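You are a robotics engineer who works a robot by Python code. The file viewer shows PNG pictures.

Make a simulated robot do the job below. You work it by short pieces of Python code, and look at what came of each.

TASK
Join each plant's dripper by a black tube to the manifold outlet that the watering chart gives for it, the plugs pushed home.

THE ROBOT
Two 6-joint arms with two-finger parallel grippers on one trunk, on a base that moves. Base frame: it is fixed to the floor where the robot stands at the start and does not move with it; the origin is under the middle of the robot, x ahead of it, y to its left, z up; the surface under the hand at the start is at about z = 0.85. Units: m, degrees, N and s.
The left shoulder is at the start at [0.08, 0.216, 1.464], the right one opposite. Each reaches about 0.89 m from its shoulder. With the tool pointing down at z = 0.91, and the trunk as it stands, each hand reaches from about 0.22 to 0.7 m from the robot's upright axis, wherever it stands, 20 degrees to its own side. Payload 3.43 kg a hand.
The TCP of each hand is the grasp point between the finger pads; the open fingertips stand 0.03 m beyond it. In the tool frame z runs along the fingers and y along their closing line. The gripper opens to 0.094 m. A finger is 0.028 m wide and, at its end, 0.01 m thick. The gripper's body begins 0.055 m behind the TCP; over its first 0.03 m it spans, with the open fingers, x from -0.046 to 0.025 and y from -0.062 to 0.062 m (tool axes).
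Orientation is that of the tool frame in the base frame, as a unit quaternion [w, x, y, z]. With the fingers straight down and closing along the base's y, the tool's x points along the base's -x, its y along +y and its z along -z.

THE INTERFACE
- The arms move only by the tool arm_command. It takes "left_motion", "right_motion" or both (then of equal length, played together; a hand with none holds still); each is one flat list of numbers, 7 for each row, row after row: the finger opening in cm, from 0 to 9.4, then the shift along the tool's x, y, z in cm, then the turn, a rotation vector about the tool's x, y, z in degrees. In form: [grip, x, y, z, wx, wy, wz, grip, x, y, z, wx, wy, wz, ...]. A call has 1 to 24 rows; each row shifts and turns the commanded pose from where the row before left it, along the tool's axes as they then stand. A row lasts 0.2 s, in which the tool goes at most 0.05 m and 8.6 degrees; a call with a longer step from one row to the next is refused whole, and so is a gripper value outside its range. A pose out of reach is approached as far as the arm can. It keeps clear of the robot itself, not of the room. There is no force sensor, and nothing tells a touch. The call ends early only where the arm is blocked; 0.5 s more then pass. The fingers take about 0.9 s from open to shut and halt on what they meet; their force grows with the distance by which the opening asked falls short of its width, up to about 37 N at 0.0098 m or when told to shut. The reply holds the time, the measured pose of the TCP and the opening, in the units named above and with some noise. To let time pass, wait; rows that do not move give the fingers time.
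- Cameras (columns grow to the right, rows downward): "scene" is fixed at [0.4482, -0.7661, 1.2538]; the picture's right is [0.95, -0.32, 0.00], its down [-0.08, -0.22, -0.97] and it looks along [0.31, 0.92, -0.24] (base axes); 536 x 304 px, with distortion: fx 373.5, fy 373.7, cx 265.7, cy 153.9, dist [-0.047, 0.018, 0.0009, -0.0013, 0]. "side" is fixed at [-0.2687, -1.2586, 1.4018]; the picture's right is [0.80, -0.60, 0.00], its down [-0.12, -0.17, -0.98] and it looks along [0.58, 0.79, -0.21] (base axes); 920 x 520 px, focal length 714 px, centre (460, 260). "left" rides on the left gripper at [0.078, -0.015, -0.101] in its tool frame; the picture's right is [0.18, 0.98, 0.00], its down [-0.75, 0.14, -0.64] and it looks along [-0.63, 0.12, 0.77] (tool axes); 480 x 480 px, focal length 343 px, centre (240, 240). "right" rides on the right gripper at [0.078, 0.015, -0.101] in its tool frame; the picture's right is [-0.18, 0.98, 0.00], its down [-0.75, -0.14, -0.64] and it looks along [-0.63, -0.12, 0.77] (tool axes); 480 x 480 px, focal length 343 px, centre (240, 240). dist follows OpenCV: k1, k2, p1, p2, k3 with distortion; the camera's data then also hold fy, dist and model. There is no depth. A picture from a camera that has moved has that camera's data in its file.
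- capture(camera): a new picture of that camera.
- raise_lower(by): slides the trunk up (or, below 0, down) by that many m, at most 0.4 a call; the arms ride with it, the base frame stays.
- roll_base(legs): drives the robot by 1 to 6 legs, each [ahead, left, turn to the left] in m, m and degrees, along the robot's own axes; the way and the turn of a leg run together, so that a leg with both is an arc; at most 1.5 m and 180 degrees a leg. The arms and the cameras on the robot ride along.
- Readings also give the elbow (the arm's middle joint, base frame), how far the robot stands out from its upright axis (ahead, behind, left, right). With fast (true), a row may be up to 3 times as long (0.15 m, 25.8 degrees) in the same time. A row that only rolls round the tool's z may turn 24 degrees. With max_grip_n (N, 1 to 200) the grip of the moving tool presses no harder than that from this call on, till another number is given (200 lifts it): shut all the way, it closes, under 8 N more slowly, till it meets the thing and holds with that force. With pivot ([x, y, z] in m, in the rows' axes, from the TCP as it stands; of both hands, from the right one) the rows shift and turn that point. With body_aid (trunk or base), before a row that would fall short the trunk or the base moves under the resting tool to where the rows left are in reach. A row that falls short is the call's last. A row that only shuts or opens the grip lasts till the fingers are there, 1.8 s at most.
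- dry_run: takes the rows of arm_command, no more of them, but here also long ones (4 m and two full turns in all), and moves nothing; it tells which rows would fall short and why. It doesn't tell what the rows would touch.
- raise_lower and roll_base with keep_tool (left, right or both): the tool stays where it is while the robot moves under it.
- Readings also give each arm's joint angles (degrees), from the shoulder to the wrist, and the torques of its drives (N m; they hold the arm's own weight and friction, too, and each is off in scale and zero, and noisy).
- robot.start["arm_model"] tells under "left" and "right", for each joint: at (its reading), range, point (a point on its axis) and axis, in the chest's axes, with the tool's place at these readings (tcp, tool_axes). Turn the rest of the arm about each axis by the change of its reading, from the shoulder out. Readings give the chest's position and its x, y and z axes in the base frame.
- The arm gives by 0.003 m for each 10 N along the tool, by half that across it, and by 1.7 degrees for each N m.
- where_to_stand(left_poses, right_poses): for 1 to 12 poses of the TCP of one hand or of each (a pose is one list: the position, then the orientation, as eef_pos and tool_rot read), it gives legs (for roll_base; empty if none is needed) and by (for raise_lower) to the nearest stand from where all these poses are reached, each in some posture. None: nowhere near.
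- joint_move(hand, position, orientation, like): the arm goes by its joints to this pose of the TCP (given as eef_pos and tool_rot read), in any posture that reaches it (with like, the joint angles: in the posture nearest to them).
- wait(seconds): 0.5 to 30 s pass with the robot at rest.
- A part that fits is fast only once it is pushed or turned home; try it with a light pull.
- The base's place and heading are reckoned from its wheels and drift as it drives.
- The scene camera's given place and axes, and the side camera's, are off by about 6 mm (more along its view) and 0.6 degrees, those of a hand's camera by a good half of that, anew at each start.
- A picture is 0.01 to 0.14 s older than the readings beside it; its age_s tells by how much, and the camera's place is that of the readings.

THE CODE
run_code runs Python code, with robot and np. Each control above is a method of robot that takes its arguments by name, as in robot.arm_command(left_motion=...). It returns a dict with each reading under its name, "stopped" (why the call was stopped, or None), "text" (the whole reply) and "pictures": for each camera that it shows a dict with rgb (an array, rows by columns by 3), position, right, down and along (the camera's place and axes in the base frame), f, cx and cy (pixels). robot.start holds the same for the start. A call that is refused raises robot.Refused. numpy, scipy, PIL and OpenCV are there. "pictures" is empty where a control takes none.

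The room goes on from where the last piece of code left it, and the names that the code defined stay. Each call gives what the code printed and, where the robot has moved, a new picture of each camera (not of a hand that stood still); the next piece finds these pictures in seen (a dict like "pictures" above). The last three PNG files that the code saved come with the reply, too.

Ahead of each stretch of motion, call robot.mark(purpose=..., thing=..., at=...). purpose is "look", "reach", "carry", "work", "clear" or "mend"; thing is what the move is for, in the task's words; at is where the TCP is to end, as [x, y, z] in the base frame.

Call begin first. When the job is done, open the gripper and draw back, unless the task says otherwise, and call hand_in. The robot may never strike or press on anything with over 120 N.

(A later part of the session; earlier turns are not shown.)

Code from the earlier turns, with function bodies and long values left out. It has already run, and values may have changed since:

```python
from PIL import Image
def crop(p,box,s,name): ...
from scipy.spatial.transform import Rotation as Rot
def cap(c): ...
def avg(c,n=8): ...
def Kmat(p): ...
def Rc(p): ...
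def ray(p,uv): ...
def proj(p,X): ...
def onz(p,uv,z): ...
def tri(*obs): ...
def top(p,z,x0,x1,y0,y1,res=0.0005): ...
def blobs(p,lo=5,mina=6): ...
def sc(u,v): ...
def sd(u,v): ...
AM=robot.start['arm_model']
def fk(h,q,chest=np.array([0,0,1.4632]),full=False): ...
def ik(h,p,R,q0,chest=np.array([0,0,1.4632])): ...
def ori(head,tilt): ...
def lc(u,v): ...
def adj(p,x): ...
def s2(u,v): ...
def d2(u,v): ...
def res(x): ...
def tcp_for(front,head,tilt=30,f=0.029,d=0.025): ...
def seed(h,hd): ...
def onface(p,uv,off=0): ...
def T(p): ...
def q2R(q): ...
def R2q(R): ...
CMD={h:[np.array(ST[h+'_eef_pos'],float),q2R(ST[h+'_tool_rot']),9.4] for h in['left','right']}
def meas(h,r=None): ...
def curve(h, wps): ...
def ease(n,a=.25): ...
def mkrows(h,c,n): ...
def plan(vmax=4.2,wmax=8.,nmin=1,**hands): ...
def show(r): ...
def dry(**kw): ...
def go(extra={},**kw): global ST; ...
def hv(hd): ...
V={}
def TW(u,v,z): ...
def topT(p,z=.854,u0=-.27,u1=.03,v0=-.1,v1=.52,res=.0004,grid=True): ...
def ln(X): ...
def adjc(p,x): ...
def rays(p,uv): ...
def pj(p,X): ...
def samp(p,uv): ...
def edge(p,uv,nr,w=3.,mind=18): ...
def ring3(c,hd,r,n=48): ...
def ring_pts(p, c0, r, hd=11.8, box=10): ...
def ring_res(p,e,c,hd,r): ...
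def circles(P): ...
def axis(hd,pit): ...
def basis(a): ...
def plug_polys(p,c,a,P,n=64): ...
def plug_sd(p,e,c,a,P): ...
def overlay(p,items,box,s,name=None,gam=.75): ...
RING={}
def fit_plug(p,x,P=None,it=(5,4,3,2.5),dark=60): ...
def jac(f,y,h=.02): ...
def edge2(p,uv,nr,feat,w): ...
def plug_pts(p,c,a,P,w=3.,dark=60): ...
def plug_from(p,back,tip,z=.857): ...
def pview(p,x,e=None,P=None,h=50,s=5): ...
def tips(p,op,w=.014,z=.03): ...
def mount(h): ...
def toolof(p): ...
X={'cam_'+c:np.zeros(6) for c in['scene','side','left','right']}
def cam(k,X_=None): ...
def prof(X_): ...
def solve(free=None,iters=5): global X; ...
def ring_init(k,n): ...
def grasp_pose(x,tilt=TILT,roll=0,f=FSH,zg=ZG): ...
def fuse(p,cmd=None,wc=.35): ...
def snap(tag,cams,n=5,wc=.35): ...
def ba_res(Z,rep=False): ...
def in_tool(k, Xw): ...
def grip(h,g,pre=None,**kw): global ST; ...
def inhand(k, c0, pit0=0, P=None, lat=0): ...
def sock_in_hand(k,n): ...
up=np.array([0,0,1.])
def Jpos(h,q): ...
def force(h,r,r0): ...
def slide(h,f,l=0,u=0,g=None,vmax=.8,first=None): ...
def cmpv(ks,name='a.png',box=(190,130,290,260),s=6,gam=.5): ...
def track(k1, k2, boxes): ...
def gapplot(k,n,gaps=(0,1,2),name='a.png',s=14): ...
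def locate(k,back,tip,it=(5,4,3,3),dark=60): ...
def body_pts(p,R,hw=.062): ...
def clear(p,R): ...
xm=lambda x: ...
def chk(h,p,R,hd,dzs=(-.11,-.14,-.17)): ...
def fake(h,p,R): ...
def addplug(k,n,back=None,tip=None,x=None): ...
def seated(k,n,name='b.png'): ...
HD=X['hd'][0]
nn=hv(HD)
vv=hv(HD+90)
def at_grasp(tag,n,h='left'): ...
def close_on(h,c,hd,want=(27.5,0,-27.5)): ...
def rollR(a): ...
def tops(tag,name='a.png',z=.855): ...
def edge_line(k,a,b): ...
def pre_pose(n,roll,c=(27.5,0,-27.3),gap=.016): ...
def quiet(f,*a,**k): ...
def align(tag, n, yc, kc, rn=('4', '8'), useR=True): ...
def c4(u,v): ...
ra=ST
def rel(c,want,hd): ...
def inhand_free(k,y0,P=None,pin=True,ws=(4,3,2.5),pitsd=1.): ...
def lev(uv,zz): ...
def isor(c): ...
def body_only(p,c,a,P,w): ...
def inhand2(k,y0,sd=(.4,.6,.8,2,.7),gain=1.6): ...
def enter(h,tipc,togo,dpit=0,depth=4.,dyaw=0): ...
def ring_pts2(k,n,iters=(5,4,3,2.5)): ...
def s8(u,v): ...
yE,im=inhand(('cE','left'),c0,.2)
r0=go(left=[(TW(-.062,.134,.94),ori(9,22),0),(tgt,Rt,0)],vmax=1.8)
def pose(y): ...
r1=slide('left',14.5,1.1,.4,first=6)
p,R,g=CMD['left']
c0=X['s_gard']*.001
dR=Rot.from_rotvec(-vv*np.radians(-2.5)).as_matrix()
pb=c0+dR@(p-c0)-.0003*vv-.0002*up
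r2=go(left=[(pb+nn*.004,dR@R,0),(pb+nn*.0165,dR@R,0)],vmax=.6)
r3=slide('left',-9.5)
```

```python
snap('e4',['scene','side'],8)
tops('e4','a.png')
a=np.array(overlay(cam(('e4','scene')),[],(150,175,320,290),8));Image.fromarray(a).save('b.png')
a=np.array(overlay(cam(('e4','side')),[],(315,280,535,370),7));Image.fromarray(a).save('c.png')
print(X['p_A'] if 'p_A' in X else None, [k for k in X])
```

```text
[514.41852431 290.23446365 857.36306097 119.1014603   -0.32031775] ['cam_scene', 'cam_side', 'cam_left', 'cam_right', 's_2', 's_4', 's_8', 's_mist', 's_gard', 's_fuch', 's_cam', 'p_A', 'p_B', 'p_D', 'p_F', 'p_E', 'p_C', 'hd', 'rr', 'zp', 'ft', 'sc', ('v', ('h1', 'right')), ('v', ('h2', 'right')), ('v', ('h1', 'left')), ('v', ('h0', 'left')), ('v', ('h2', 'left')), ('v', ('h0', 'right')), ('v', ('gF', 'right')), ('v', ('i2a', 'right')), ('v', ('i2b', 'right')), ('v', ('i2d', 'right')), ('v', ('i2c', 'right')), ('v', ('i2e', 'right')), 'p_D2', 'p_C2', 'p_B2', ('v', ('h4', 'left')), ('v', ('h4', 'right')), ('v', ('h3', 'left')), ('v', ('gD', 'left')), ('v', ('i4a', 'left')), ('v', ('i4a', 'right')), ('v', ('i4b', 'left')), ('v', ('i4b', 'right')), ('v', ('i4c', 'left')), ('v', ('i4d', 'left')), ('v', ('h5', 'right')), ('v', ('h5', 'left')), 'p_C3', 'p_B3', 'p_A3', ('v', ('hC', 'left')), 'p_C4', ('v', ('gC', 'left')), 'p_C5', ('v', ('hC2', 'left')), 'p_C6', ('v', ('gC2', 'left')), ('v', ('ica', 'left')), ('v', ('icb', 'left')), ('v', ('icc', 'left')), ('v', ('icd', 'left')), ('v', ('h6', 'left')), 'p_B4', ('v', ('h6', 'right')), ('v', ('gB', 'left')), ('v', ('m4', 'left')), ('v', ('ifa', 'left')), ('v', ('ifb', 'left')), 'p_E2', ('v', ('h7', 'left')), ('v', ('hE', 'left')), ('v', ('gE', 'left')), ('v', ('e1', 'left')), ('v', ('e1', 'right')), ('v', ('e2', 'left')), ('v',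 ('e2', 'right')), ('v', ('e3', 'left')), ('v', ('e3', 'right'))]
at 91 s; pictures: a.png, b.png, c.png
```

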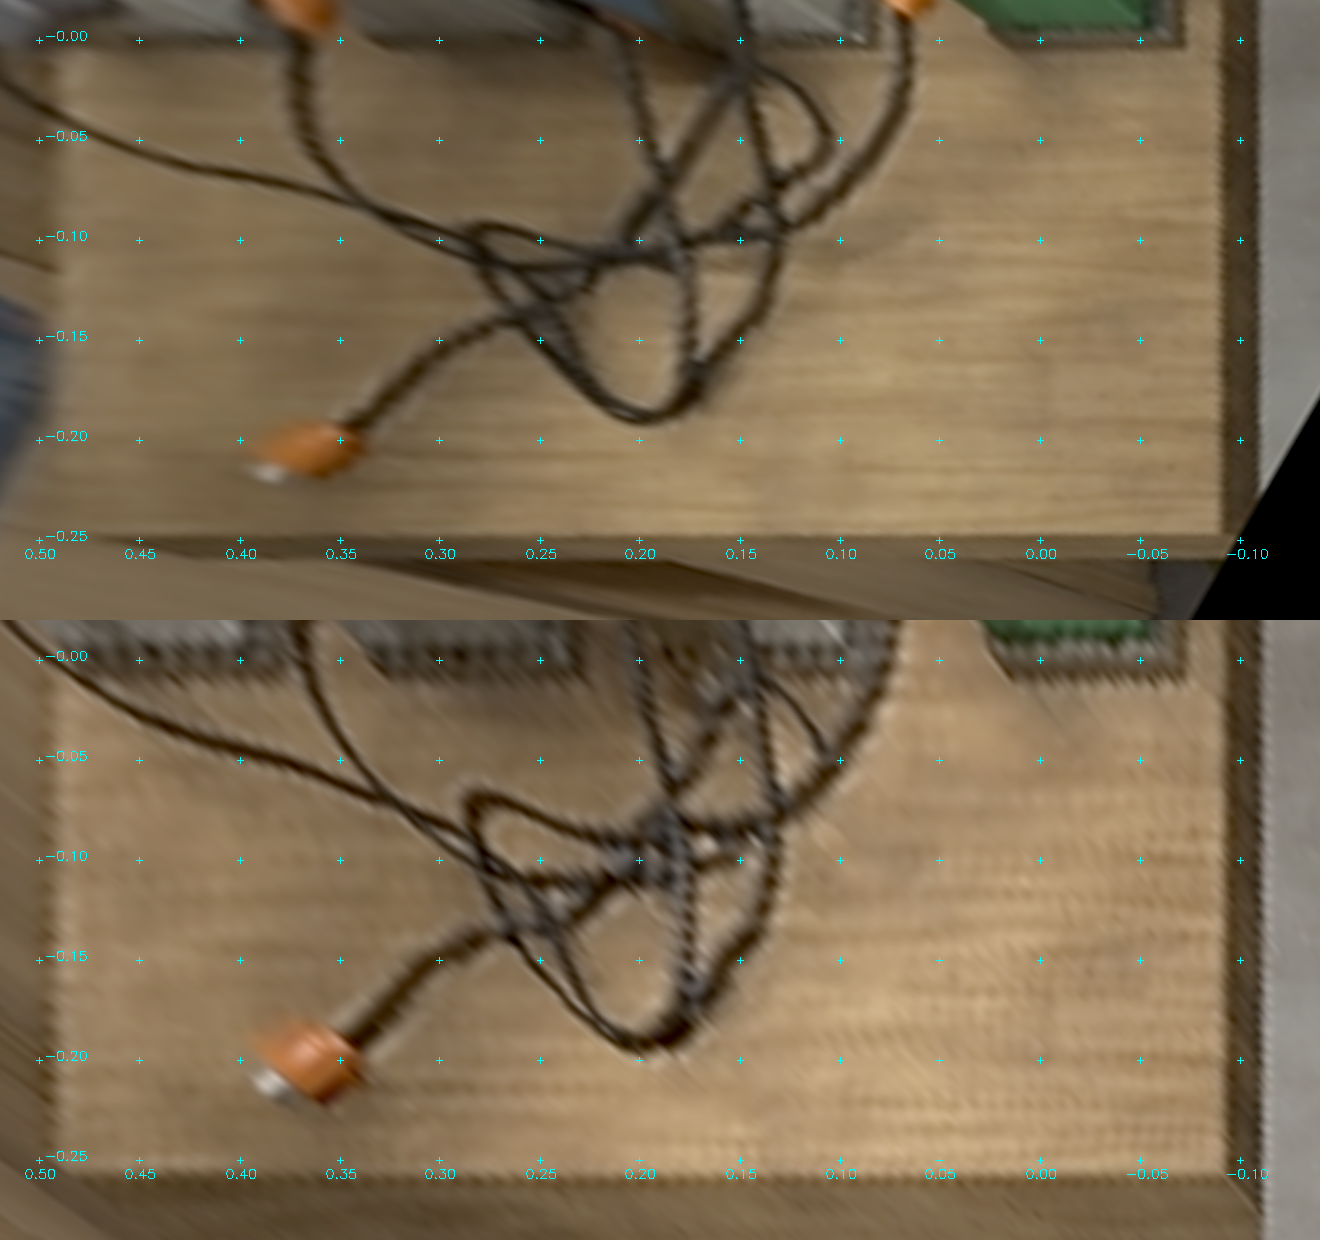

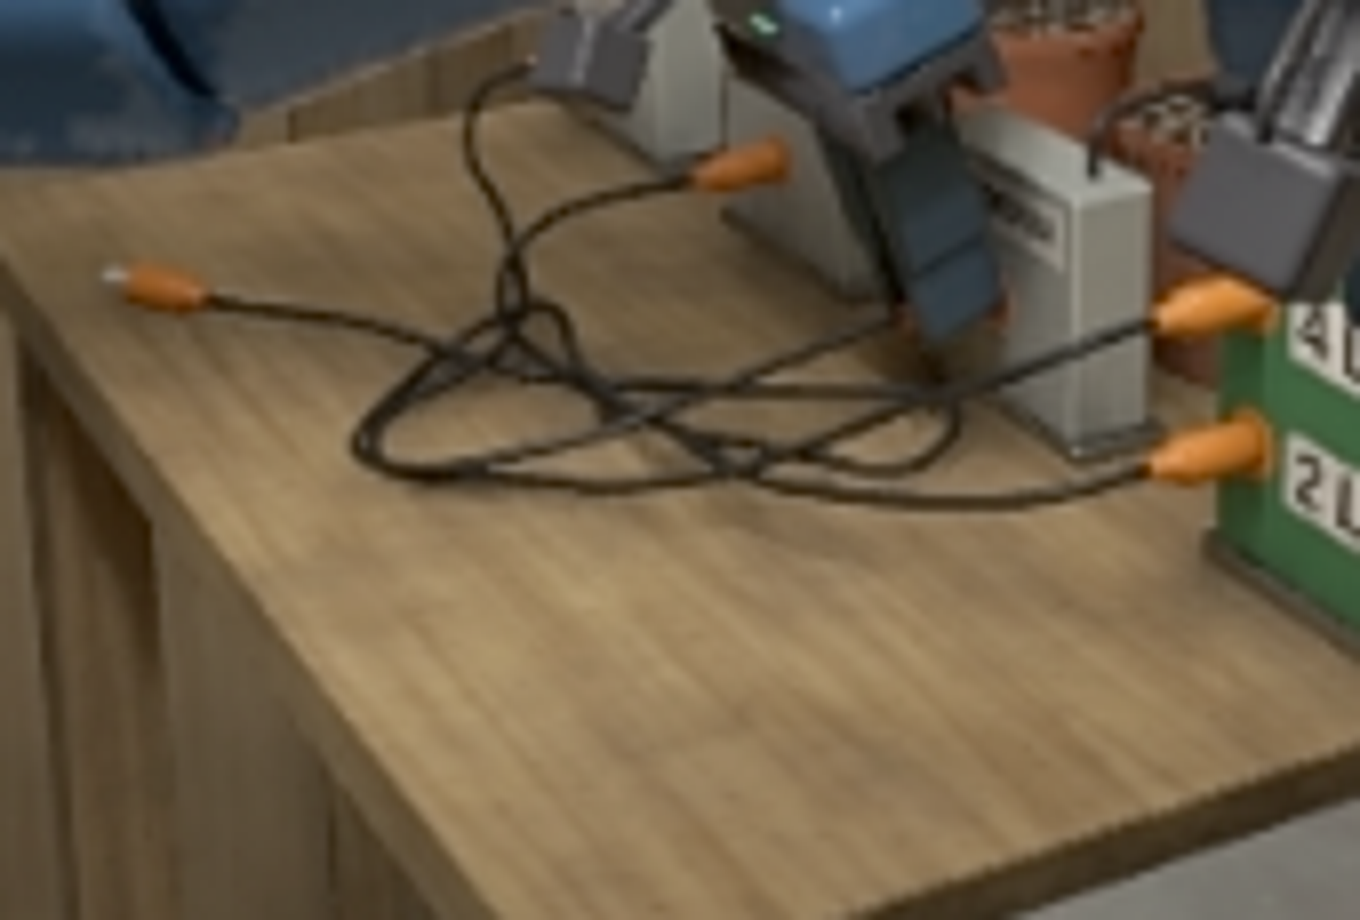

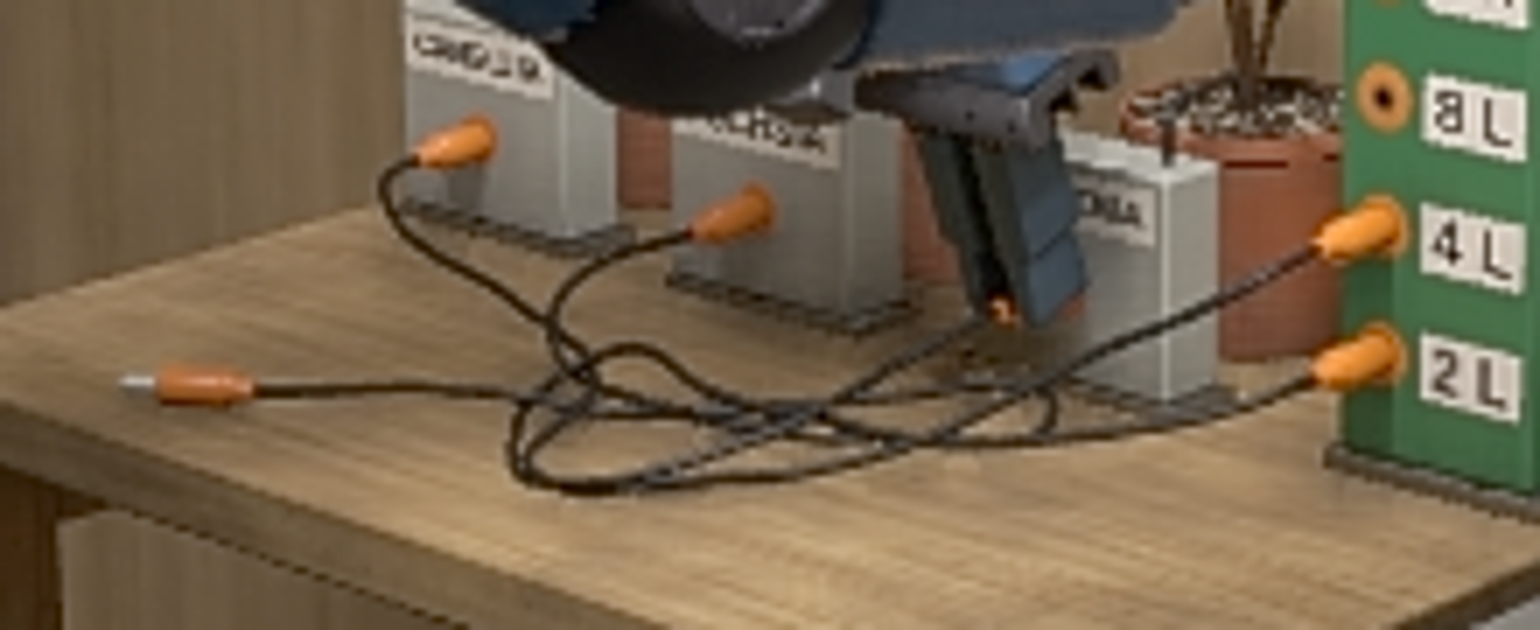

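```python
ps,pd=cam(('e4','scene')),cam(('e4','side'))
xs=plug_from(ps,s8(207,297),s8(104,273));print(xs.round(4),T(xs[:3]))
s7=lambda u,v:np.array([315+u/7-.5,280+v/7-.5])
xd=plug_from(pd,s7(253,390),s7(120,381));print(xd.round(4),T(xd[:3]))
xA=(xs+xd)/2
for tl in (22,18):
    p,R=grasp_pose(xm(xA),tl,f=.0275,zg=.8845);print(tl,p.round(4),chk('left',p,R,xA[3],(-.11,-.09,-.07,-.05,-.03,0)))
for roll in(0,-10,-15,-20,-25):
    p,R=pre_pose('8',roll,c=(27.3,0,-26.9),gap=-.02);print(roll,p.round(3),chk('left',p,R,HD,(-.11,-.09,-.07,-.05,-.03)))
print(np.array(AM['left']['range']).round(0))
```

```text
[  0.4945   0.2531   0.857  133.5578   0.    ] [-0.2133  0.3731  0.857 ]
[  0.4953   0.2536   0.857  130.7638   0.    ] [-0.2124  0.3735  0.857 ]
22 [0.5133 0.233  0.8845] [(-0.11, np.float64(17.7), [84.0, -115.0, 130.0]), (-0.09, np.float64(5.5), [80.0, -115.0, 131.0]), (-0.07, np.float64(0.0), [76.0, -113.0, 132.0]), (-0.05, np.float64(0.0), [72.0, -110.0, 134.0]), (-0.03, np.float64(0.0), [68.0, -106.0, 135.0]), (0, np.float64(0.0), [61.0, -100.0, 136.0])]
18 [0.5133 0.233  0.8845] [(-0.11, np.float64(12.6), [87.0, -115.0, 130.0]), (-0.09, np.float64(0.6), [83.0, -115.0, 131.0]), (-0.07, np.float64(0.0), [79.0, -112.0, 132.0]), (-0.05, np.float64(0.0), [76.0, -108.0, 133.0]), (-0.03, np.float64(0.0), [72.0, -105.0, 134.0]), (0, np.float64(0.0), [66.0, -99.0, 135.0])]
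0 [ 0.758 -0.074  1.009] [(-0.11, np.float64(6.1), [12.0, -65.0, 42.0]), (-0.09, np.float64(9.5), [12.0, -63.0, 42.0]), (-0.07, np.float64(13.4), [12.0, -60.0, 43.0]), (-0.05, np.float64(17.7), [12.0, -58.0, 43.0]), (-0.03, np.float64(22.5), [12.0, -55.0, 44.0])]
-10 [ 0.757 -0.07   1.009] [(-0.11, np.float64(0.0), [35.0, -71.0, 38.0]), (-0.09, np.float64(0.0), [30.0, -67.0, 39.0]), (-0.07, np.float64(0.0), [21.0, -61.0, 39.0]), (-0.05, np.float64(3.0), [12.0, -54.0, 40.0]), (-0.03, np.float64(8.0), [12.0, -51.0, 40.0])]
-15 [ 0.756 -0.067  1.008] [(-0.11, np.float64(0.0), [42.0, -72.0, 37.0]), (-0.09, np.float64(0.0), [38.0, -68.0, 37.0]), (-0.07, np.float64(0.0), [33.0, -64.0, 38.0]), (-0.05, np.float64(0.0), [26.0, -58.0, 38.0]), (-0.03, np.float64(1.5), [12.0, -49.0, 38.0])]
-20 [ 0.756 -0.065  1.008] [(-0.11, np.float64(0.0), [47.0, -71.0, 37.0]), (-0.09, np.float64(0.0), [43.0, -68.0, 36.0]), (-0.07, np.float64(0.0), [39.0, -64.0, 36.0]), (-0.05, np.float64(0.0), [34.0, -59.0, 36.0]), (-0.03, np.float64(0.0), [27.0, -54.0, 35.0])]
-25 [ 0.755 -0.063  1.007] [(-0.11, np.float64(0.0), [51.0, -70.0, 36.0]), (-0.09, np.float64(0.0), [48.0, -66.0, 35.0]), (-0.07, np.float64(0.0), [44.0, -63.0, 35.0]), (-0.05, np.float64(0.0), [39.0, -59.0, 34.0]), (-0.03, np.float64(0.0), [33.0, -54.0, 33.0])]
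[[-107.  107.]
 [ -66.  124.]
 [   0.    0.]
 [   2.  147.]
 [-164.  164.]
 [-115.  115.]
 [-172.  172.]]
at 91 s; pictures: none, as the robot has not moved
```

```python
robot.mark(purpose='clear',thing='Gardenia tube plug',at=(CMD['left'][0]+[0,0,.05]).round(4).tolist())
grip('left',2.8)
r=robot.raise_lower(by=.05);print(r['text'][:900])
for h in('left','right'): CMD[h][0]=CMD[h][0]+[0,0,.05]
ST=r;show(r)
snap('e5',['left','right'],6,wc=0)
Image.fromarray(np.hstack([V['e5','left']['rgb'],V['e5','right']['rgb']])).save('a.png')
```

```text
left [0.7212 0.0599 0.919 ] err mm [-0.8 -1.1  0.7] deg [-0.03  0.06  0.14] open 0.0274 q [-16.4, 44.1, 0.0, 51.4, -9.2, -78.1, 28.5]
right [ 0.7307 -0.2838  1.0288] err mm [ 1.5  0.1 -1.2] deg [0.11 0.23 0.02] open 0.0298 q [13.5, 48.2, 0.0, 61.3, 25.0, -95.8, -57.9]
t 92.0 chest [0.0011, -0.0001, 1.3546] stopped None
time: 93.2
left_eef_pos: [0.7234, 0.0606, 0.9683]
left_tool_rot: [0.168, -0.099, 0.981, 0.017]
left_opening: 0.0274
left_joint angles: [-16.4, 44.1, 0.0, 51.3, -9.2, -78.1, 28.5]
left_joint torques: [-0.28, 19.55, -1.55, 7.16, -0.3, 0.36, -0.04]
left_elbow: [0.3495, 0.138, 1.1688]
right_eef_pos: [0.7319, -0.284, 1.0781]
right_tool_rot: [0.217, -0.41, 0.88, 0.104]
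right_opening: 0.0298
right_joint angles: [13.5, 48.2, 0.0, 61.2, 24.9, -95.8, -57.9]
right_joint torques: [0.68, 23.14, 0.87, 7.58, 0.43, 0.17, 0.24]
right_elbow: [0.366, -0.2831, 1.1891]
trunk travel left (down, up): [-0.735, 0.105]
robot x, y, heading: [0.0028, -0.0019, 0.1]
stands out: [0.768, 0.332, 0.304, 0.413]
chest position: [0.001, -0.0006, 1.4035]
chest axes: [[1.0, 0.0, -0.0007], [0.0, 1.0, 0.0002], [0.0007, -0.0002, 1.0]]
left [0.7234 0.0606 0.9683] err mm [ 1.4 -0.4  0. ] deg [-0.01  0.06  0.03] open 0.0274 q [-16.4, 44.1, 0.0, 51.3, -9.2, -78.1, 28.5]
right [ 0.7319 -0.284   1.0781] err mm [ 2.7 -0.1 -1.9] deg [0.07 0.33 0.04] open 0.0298 q [13.5, 48.2, 0.0, 61.2, 24.9, -95.8, -57.9]
t 93.2 chest [0.001, -0.0006, 1.4035] stopped None
at 93 s; pictures: scene, right, left, side, a.png
```

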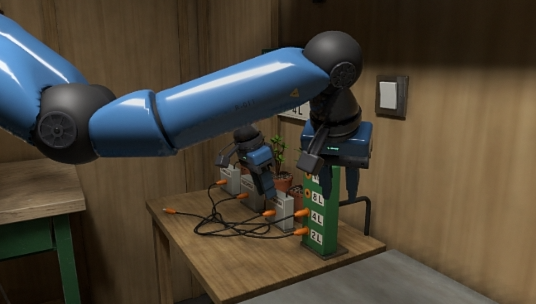

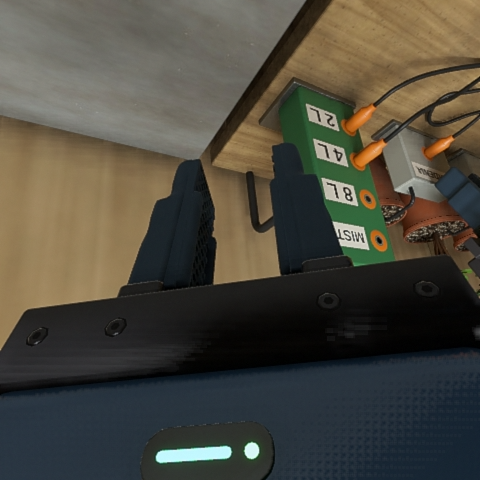

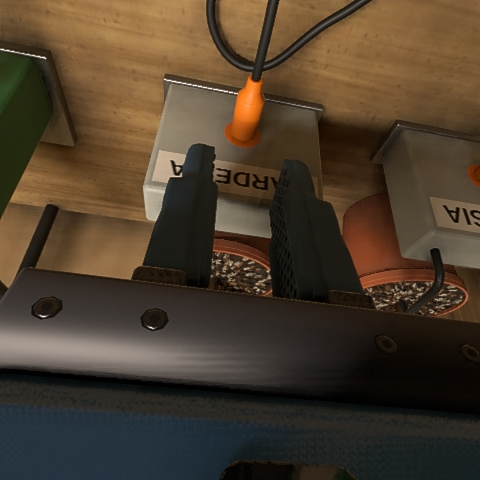

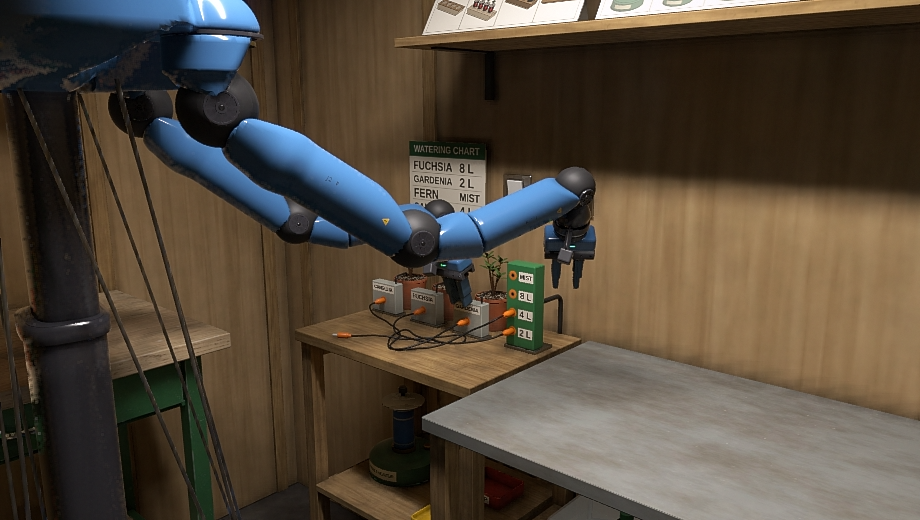

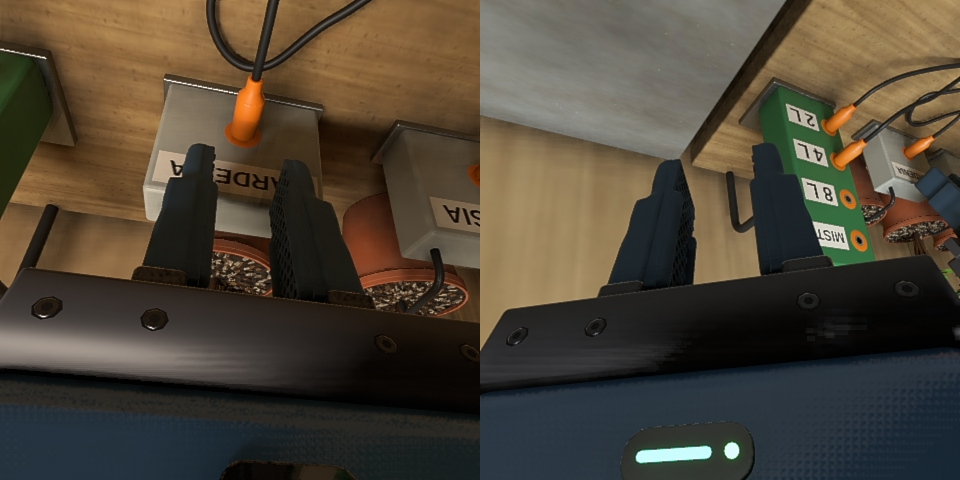

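```python
k=('e5','left');RING[k,'gard']=ring_pts2(k,'gard');quiet(solve,lambda q:q==('v',k),3);seated(k,'gard','b.png')
pg,Rg=grasp_pose(xm(xA),22,f=.0273,zg=.8845);ph=pg-Rg[:,2]*.036
path=[(TW(-.075,.175,.982),ori(38,20),2.8),(TW(-.155,.285,.965),ori(100,20),2.8),(ph,Rg,2.8)]
for p,R,g in path: print(p.round(3),chk('left',p,R,np.degrees(np.arctan2(-R[1,0],-R[0,0])),(-.06,)))
print(dry(left=path))
```

```text
gard gap,lat,up,yaw,pitch [ 0.08 -0.17  0.02  0.37  0.03] 86
[0.669 0.087 0.982] [(-0.06, np.float64(0.0), [68.0, -92.0, 53.0])]
[0.569 0.178 0.965] [(-0.06, np.float64(0.0), [80.0, -114.0, 105.0])]
[0.522 0.223 0.918] [(-0.06, np.float64(5.5), [78.0, -115.0, 133.0])]
19 rows
left hand would fall short: row 15 (row 15: joint 5 at its end (1 is at the shoulder); short by 0.019 m and 8.0 degrees; the last pose is in reach with the trunk moved by 0.05 m; with body_aid the robot looks for a place from which the rows are in reach)
None
at 93 s; pictures: scene, side, b.png
```

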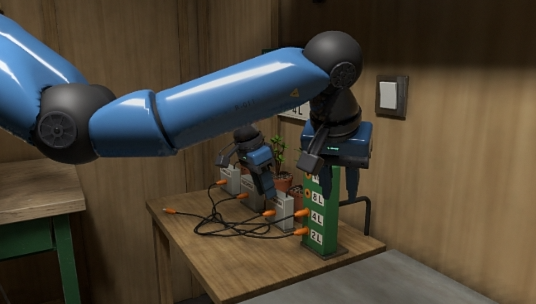

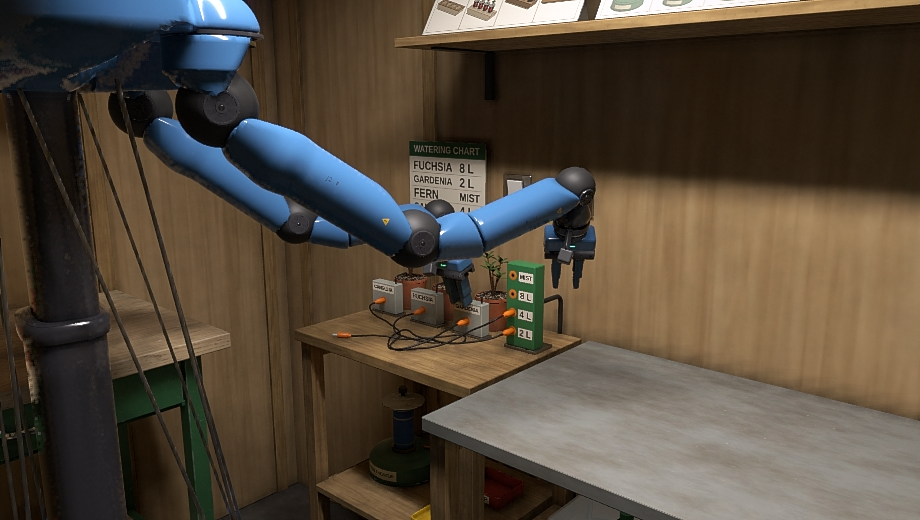

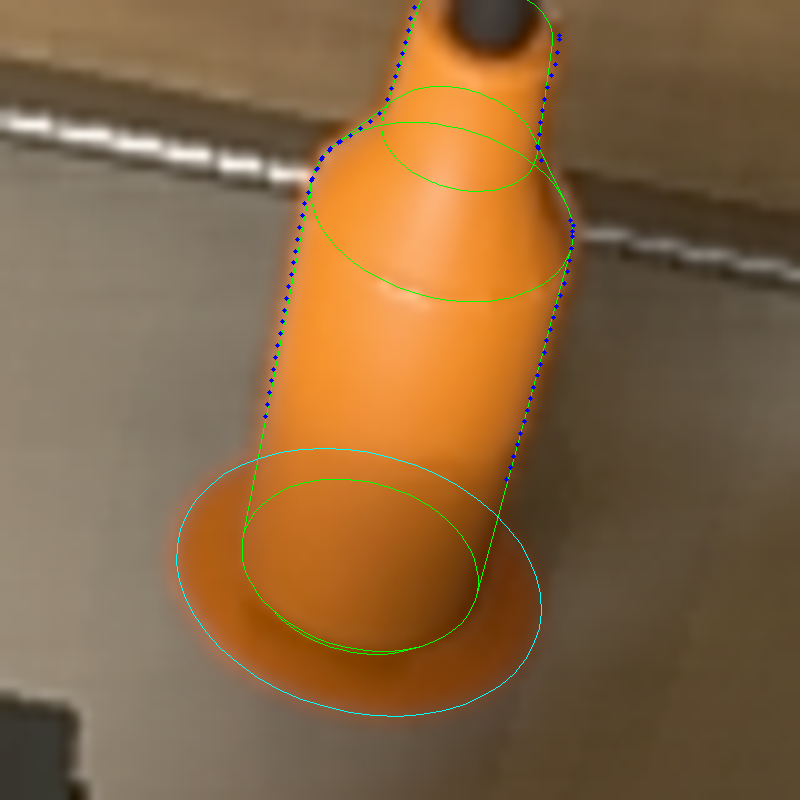

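```python
def jl(path,dz=-.06):
    for p,R,g in path: print(p.round(3),chk('left',p,R,np.degrees(np.arctan2(-R[1,0],-R[0,0])),(dz,)))
ph=pg+hv(xA[3])*(-.006)+up*.036;Rh=ori(xA[3],13)
path=[(TW(-.075,.175,.98),ori(38,18),2.8),(TW(-.155,.285,.958),ori(98,13),2.8),(ph,Rh,2.8)]
jl(path+[(pg,Rg,2.8)])
dry(left=path+[(pg,Rg,2.8)])
dry(left=path+[(pg,ori(xA[3]+4,23),2.8)])
```

```text
[0.669 0.087 0.98 ] [(-0.06, np.float64(0.0), [66.0, -93.0, 53.0])]
[0.569 0.178 0.958] [(-0.06, np.float64(0.0), [83.0, -112.0, 103.0])]
[0.517 0.229 0.92 ] [(-0.06, np.float64(0.0), [86.0, -114.0, 131.0])]
[0.513 0.233 0.884] [(-0.06, np.float64(0.0), [74.0, -111.0, 133.0])]
20 rows
every row is in reach
21 rows
every row is in reach
at 93 s; pictures: scene, side
```

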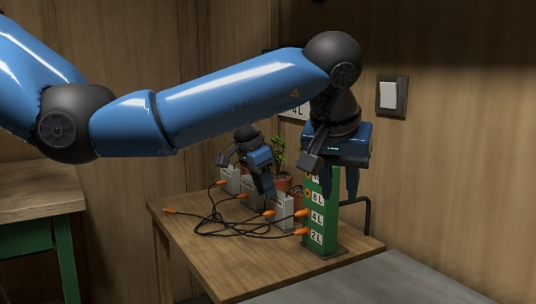

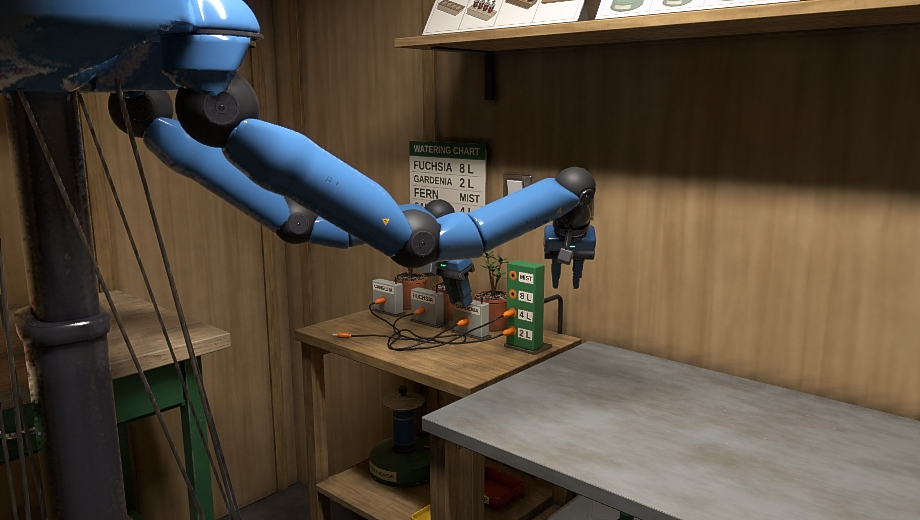

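```python
ph=pg+hv(xA[3])*(-.005)+up*.030;Rh=ori(xA[3],13)
path=[(TW(-.075,.175,.98),ori(38,18),2.8),(TW(-.155,.285,.955),ori(98,11),2.8),(ph,Rh,2.8)]
robot.mark(purpose='reach',thing='free plug of the Fuchsia tube',at=pg.round(4).tolist())
r=go(left=path,vmax=3)
snap('hA','left'.split(),8)
k=('hA','left');p=cam(k)
print(pj(p,[xA[:3]-.0335*hv(xA[3]),xA[:3]+.013*hv(xA[3])]))
Image.fromarray(p['rgb']).resize((960,960),Image.BICUBIC).save('a.png')
```

```text
left [0.5163 0.2289 0.9144] err mm [-0.3 -0.5 -0.1] deg [-0.   -0.06  0.07] open 0.0274 q [-2.6, 18.4, 0.0, 86.0, -10.0, -113.2, 131.5]
right [ 0.7314 -0.2827  1.0809] err mm [2.2 1.2 0.9] deg [0.02 0.15 0.05] open 0.0298 q [13.5, 48.3, 0.0, 61.2, 24.9, -95.8, -57.9]
t 97.3 chest [0.0002, 0.0, 1.403] stopped None
[[248.17119619 128.13978916]
 [232.10153291 196.6263965 ]]
at 97 s; pictures: scene, left, side, a.png
```

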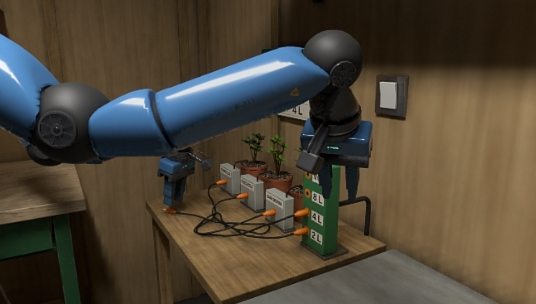

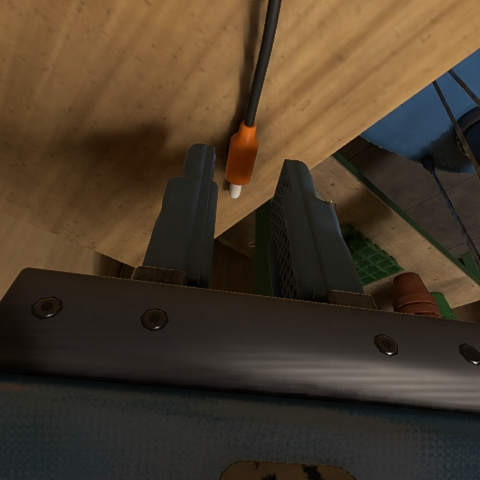

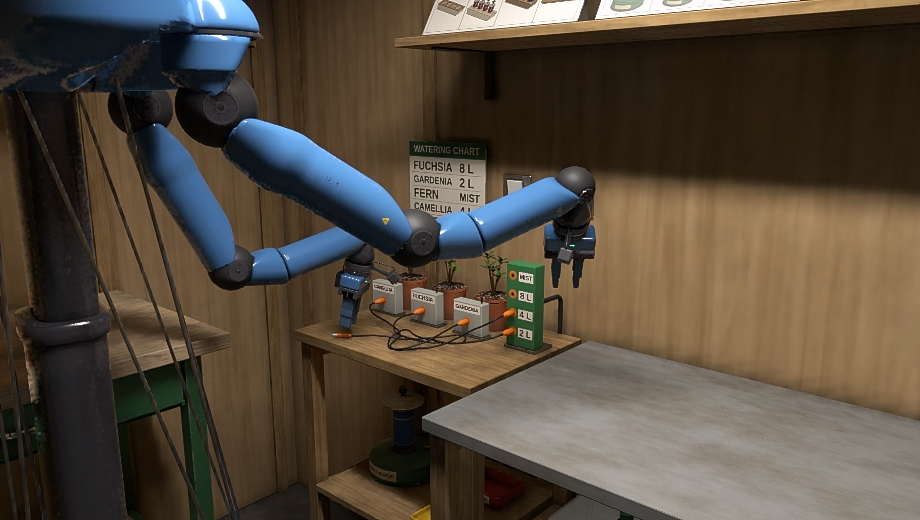

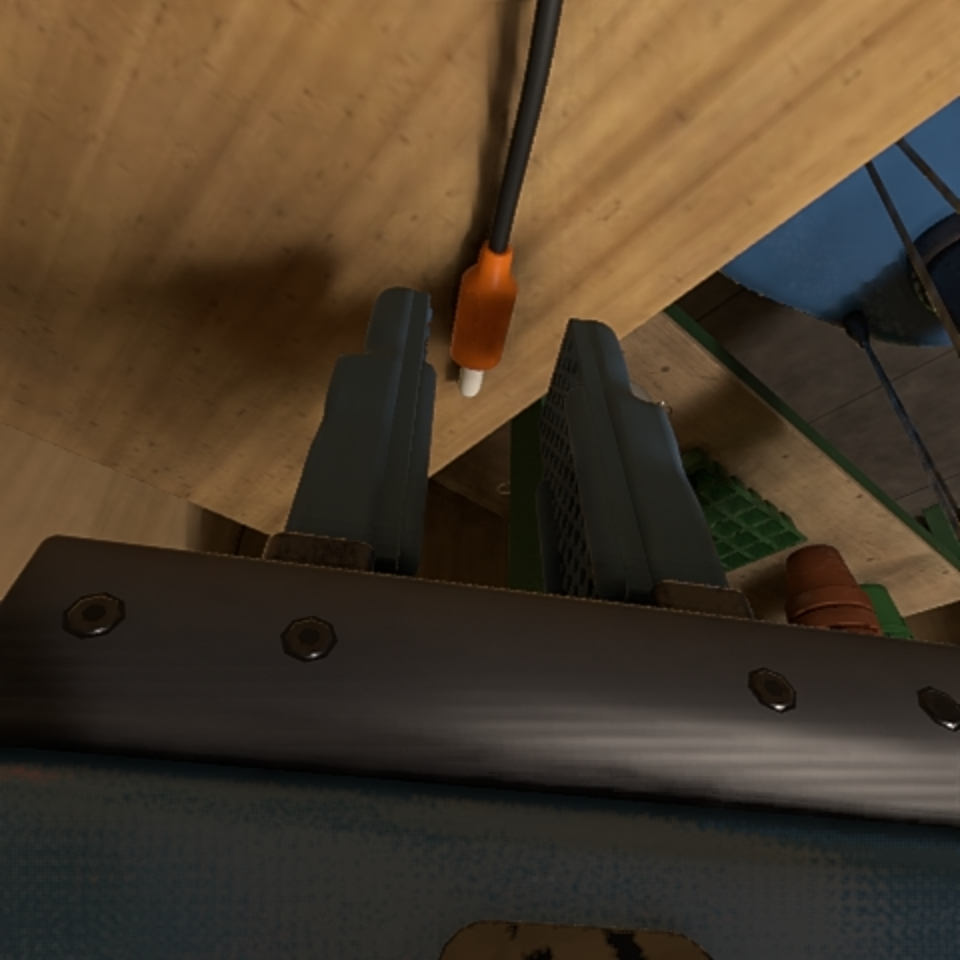

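```python
im=addplug(('hA','left'),'A5',(249,125),(234.5,197.5));Image.fromarray(im).save('a.png')
quiet(solve,lambda q:q==('v',('hA','left')) or q=='p_A5',3);print(X['p_A5'].round(2))
pg,Rg=grasp_pose(X['p_A5'],22,f=.0273,zg=.8845);print(pg);jl([(pg,Rg,0)])
```

```text
A5 [  0.4958   0.2514   0.8573 133.8607   0.    ] [-0.2123  0.3712  0.8573] 159
[496.21 251.04 857.45 133.89  -0.15]
[0.51514007 0.2313613  0.8845    ]
[0.515 0.231 0.884] [(-0.06, np.float64(0.0), [73.0, -112.0, 135.0])]
at 97 s; pictures: a.png
```

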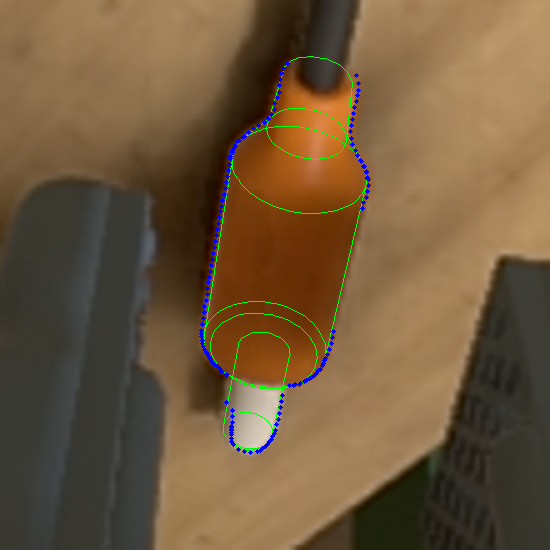

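```python
pm=(CMD['left'][0]+pg)/2
r=go(left=[(pm,ori(X['p_A5'][3],17),2.8),(pg+up*.0006,Rg,2.8)],vmax=1.2)
cA=quiet(at_grasp,'gA','A5');print(cA.round(2),X['p_A5'].round(2));print(force('left',r,ra))
```

```text
left [0.5146 0.2308 0.885 ] err mm [-0.5 -0.6 -0.1] deg [-0.05  0.08  0.05] open 0.0274 q [-4.8, 21.9, 0.0, 73.8, -15.5, -111.9, 135.0]
right [ 0.7317 -0.2828  1.0806] err mm [2.5 1.1 0.6] deg [-0.06  0.14 -0.13] open 0.0298 q [13.5, 48.3, 0.0, 61.2, 24.9, -95.8, -57.9]
t 98.4 chest [0.0006, -0.0001, 1.403] stopped None
[ 26.15  -0.54 -26.86] [496.65 250.73 857.94 133.64  -0.26]
(array([-1.9,  2. , -0.4]), array([-0.07, -2.13, -0.26, -0.44, -0.38,  0.02]))
at 98 s; pictures: scene, left, side, a.png
```

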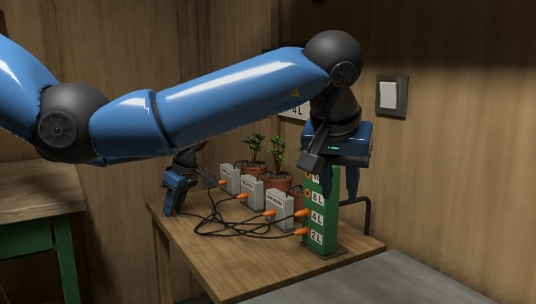

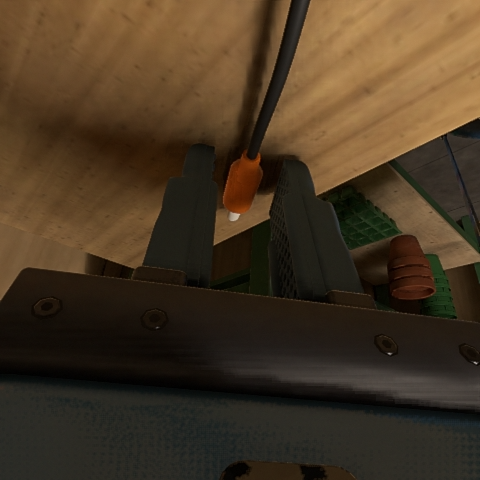

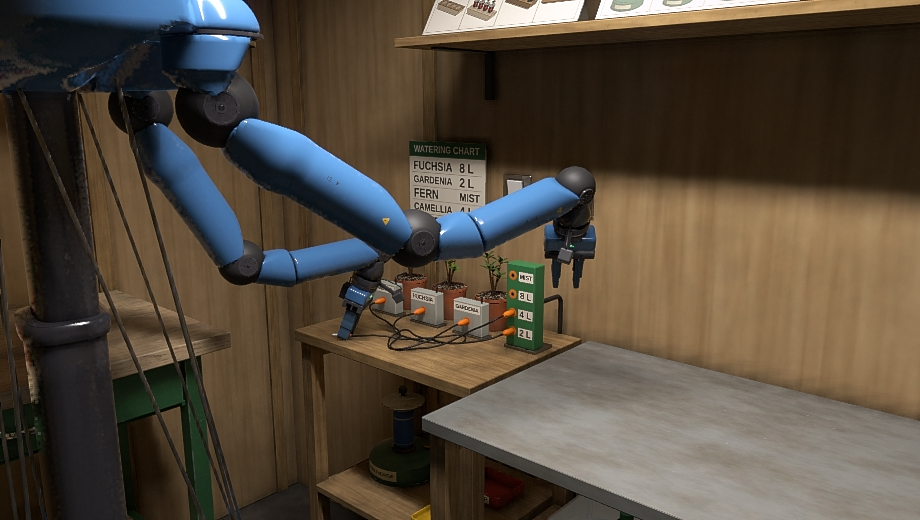

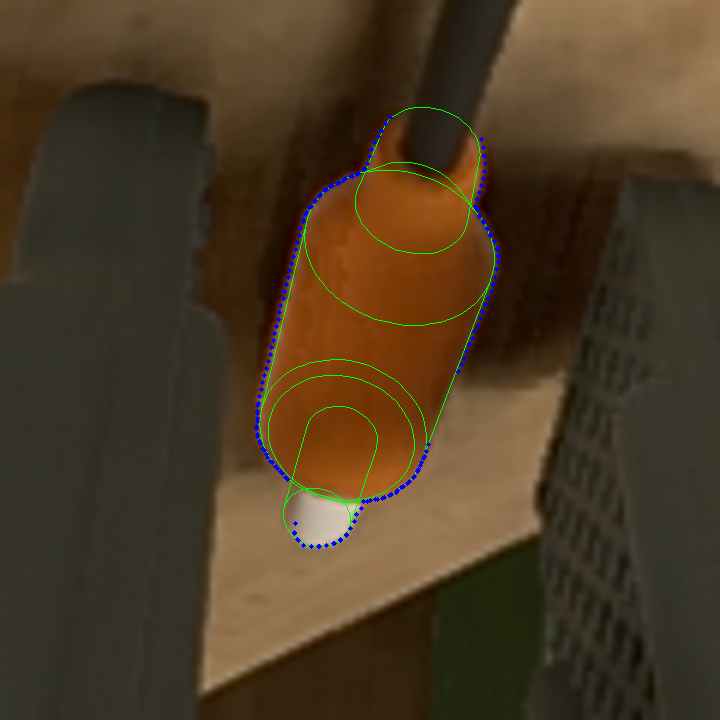

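```python
close_on('left',cA,X['p_A5'][3],want=(26.9,0,-26.45))
snap('cA',['left'],8)
yA,im=inhand2(('cA','left'),[27.2,0,-26.8,0,0]);print(yA.round(2));im.save('a.png') if hasattr(im,'save') else Image.fromarray(im).save('a.png')
cmpv([('cE','left'),('cA','left')],'b.png',(215,140,285,230),8)
print(force('left',ST,r))
```

```text
pre [ 0.90940147 -0.16591541 -0.40942876]
left [0.516  0.2298 0.8854] err mm [-0.  -1.4  0.7] deg [-0.05  0.08  0.05] open 0.0124 q [-4.8, 22.1, 0.0, 73.5, -15.5, -111.8, 135.1]
right [ 0.7317 -0.2828  1.0808] err mm [2.5 1.1 0.8] deg [-0.06  0.14 -0.13] open 0.0298 q [13.5, 48.3, 0.0, 61.2, 24.9, -95.8, -57.9]
t 99.5 chest [0.0005, -0.0001, 1.403] stopped None
[ 27.03  -0.28 -26.74   2.91  -0.86]
(array([ 0.2, -0.3, -0.5]), array([-0.12,  0.02, -0.15,  0.07,  0.07, -0.05]))
at 100 s; pictures: scene, left, side, a.png, b.png
```

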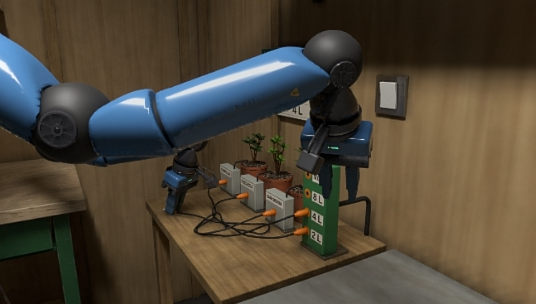

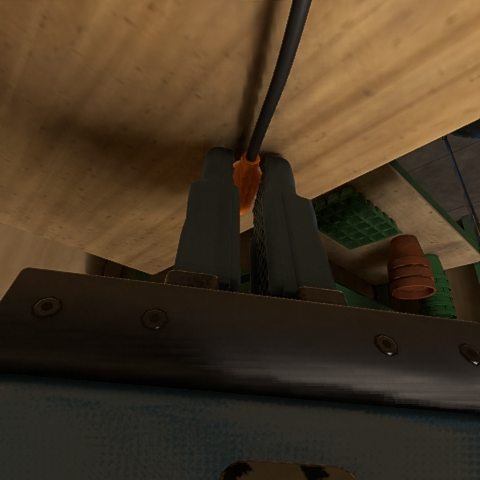

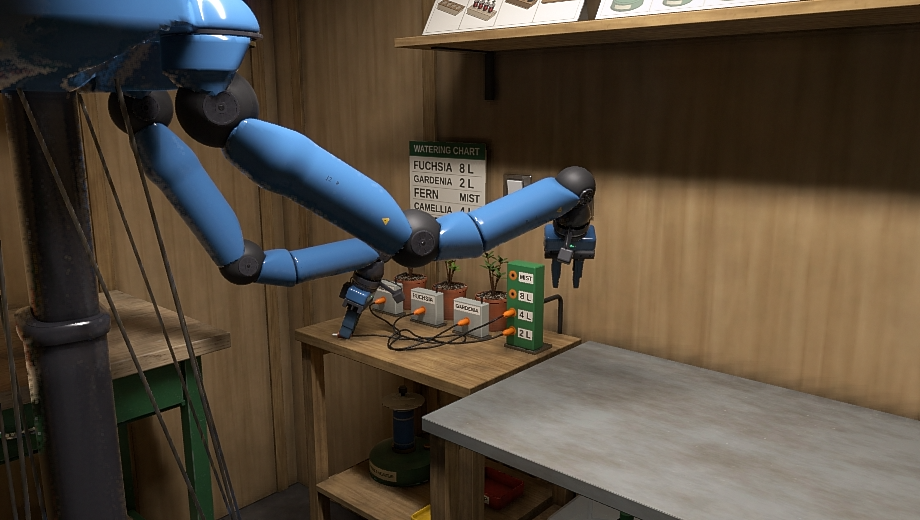

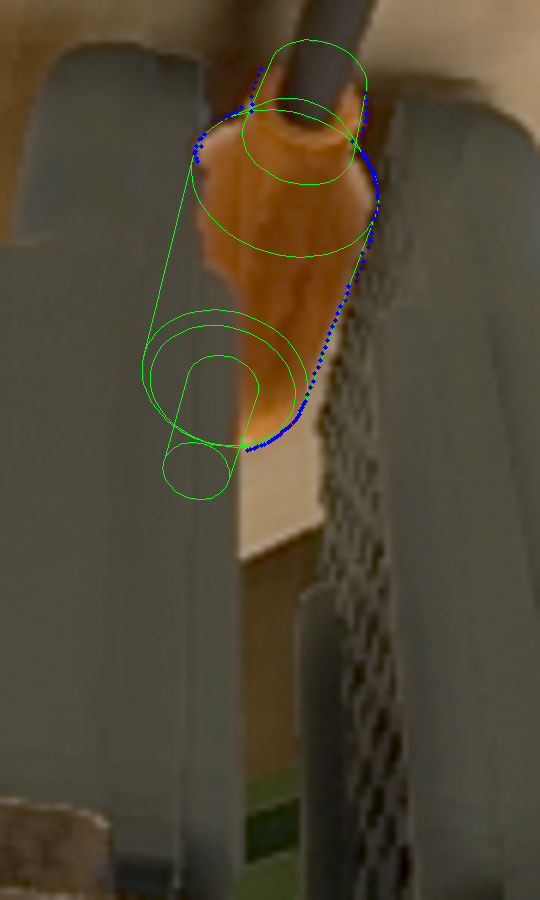

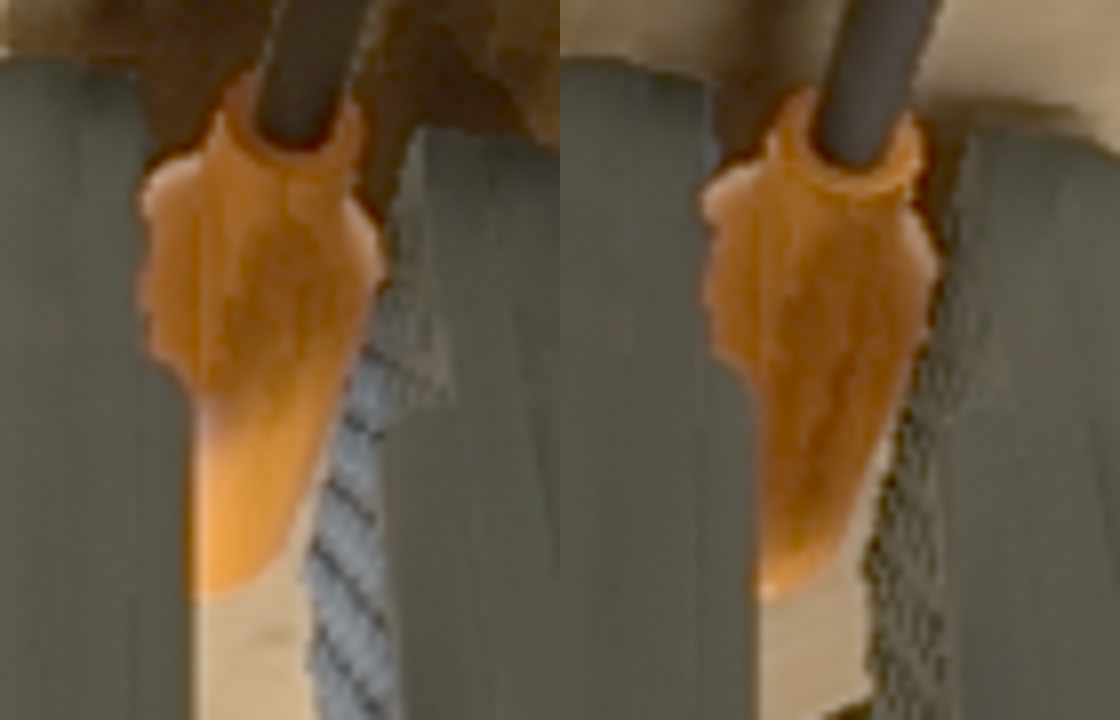

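```python
p0=CMD['left'][0];print(T(p0))
tgt,Rt=pre_pose('8',-20,c=(27.0,0,-26.7),gap=.011);print(tgt,T(tgt))
path1=[(TW(-.194,.338,.906),ori(127,15),0),(TW(-.18,.295,.947),ori(98,13),0),(TW(-.168,.23,.978),ori(58,18),0),(TW(-.155,.16,.995),rollR(-5)@ori(27,22),0)]
path2=[(TW(-.118,.07,1.008),rollR(-14)@ori(15,22),0),(TW(-.082,.02,1.008),rollR(-19)@ori(HD,22),0),(tgt,Rt,0)]
jl(path1+path2);dry(left=path1);
```

```text
[-0.1965  0.3473  0.8847]
[ 0.72573635 -0.07134443  1.00759802] [-0.0513  0.0091  1.0076]
[0.52  0.223 0.906] [(-0.06, np.float64(0.0), [83.0, -112.0, 128.0])]
[0.543 0.183 0.947] [(-0.06, np.float64(0.0), [88.0, -112.0, 103.0])]
[0.567 0.122 0.978] [(-0.06, np.float64(0.0), [91.0, -108.0, 69.0])]
[0.594 0.056 0.995] [(-0.06, np.float64(0.0), [93.0, -98.0, 46.0])]
[ 0.648 -0.025  1.008] [(-0.06, np.float64(0.0), [80.0, -86.0, 41.0])]
[ 0.693 -0.067  1.008] [(-0.06, np.float64(0.0), [64.0, -75.0, 39.0])]
[ 0.726 -0.071  1.008] [(-0.06, np.float64(0.0), [52.0, -69.0, 38.0])]
17 rows
every row is in reach
at 100 s; pictures: scene, side
```

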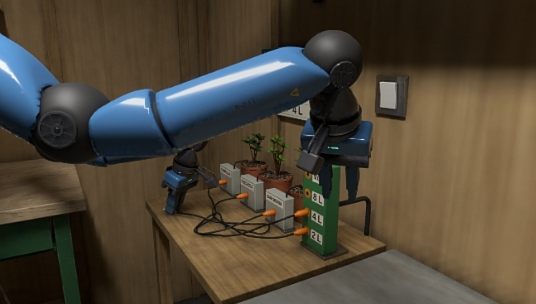

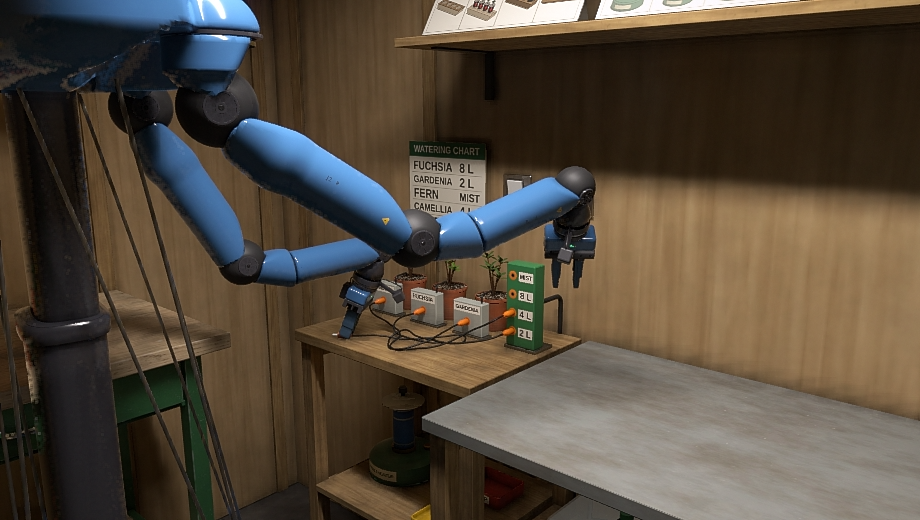

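```python
robot.mark(purpose='carry',thing='Fuchsia tube plug to the 8 L outlet',at=tgt.round(4).tolist())
r=go(left=path1,vmax=2.0,wmax=7.5)
snap('mA',['left','right','scene','side'],5)
print(force('left',r,ra))
cmpv([('cA','left'),('mA','left')],'b.png',(215,140,285,230),8)
overlay(cam(('mA','scene')),[],(150,150,330,290),8,'a.png');overlay(cam(('mA','side')),[],(315,260,535,370),7,'c.png');
```

```text
left [0.593  0.0558 0.9954] err mm [-1.1 -0.1  0.4] deg [0.35 0.06 0.17] open 0.0119 q [-22.1, 22.8, 0.0, 92.8, -12.9, -98.3, 46.4]
right [ 0.7315 -0.2826  1.0809] err mm [2.3 1.3 0.9] deg [-0.06  0.14 -0.13] open 0.0298 q [13.5, 48.3, 0.0, 61.2, 24.9, -95.8, -57.9]
t 103.7 chest [0.0003, 0.0001, 1.403] stopped None
(array([ 2.3, -0.5, -2.3]), array([-0.14, -1.06, -0.37, -0.17,  0.37,  0.07]))
at 104 s; pictures: scene, left, side, b.png, a.png, c.png
```

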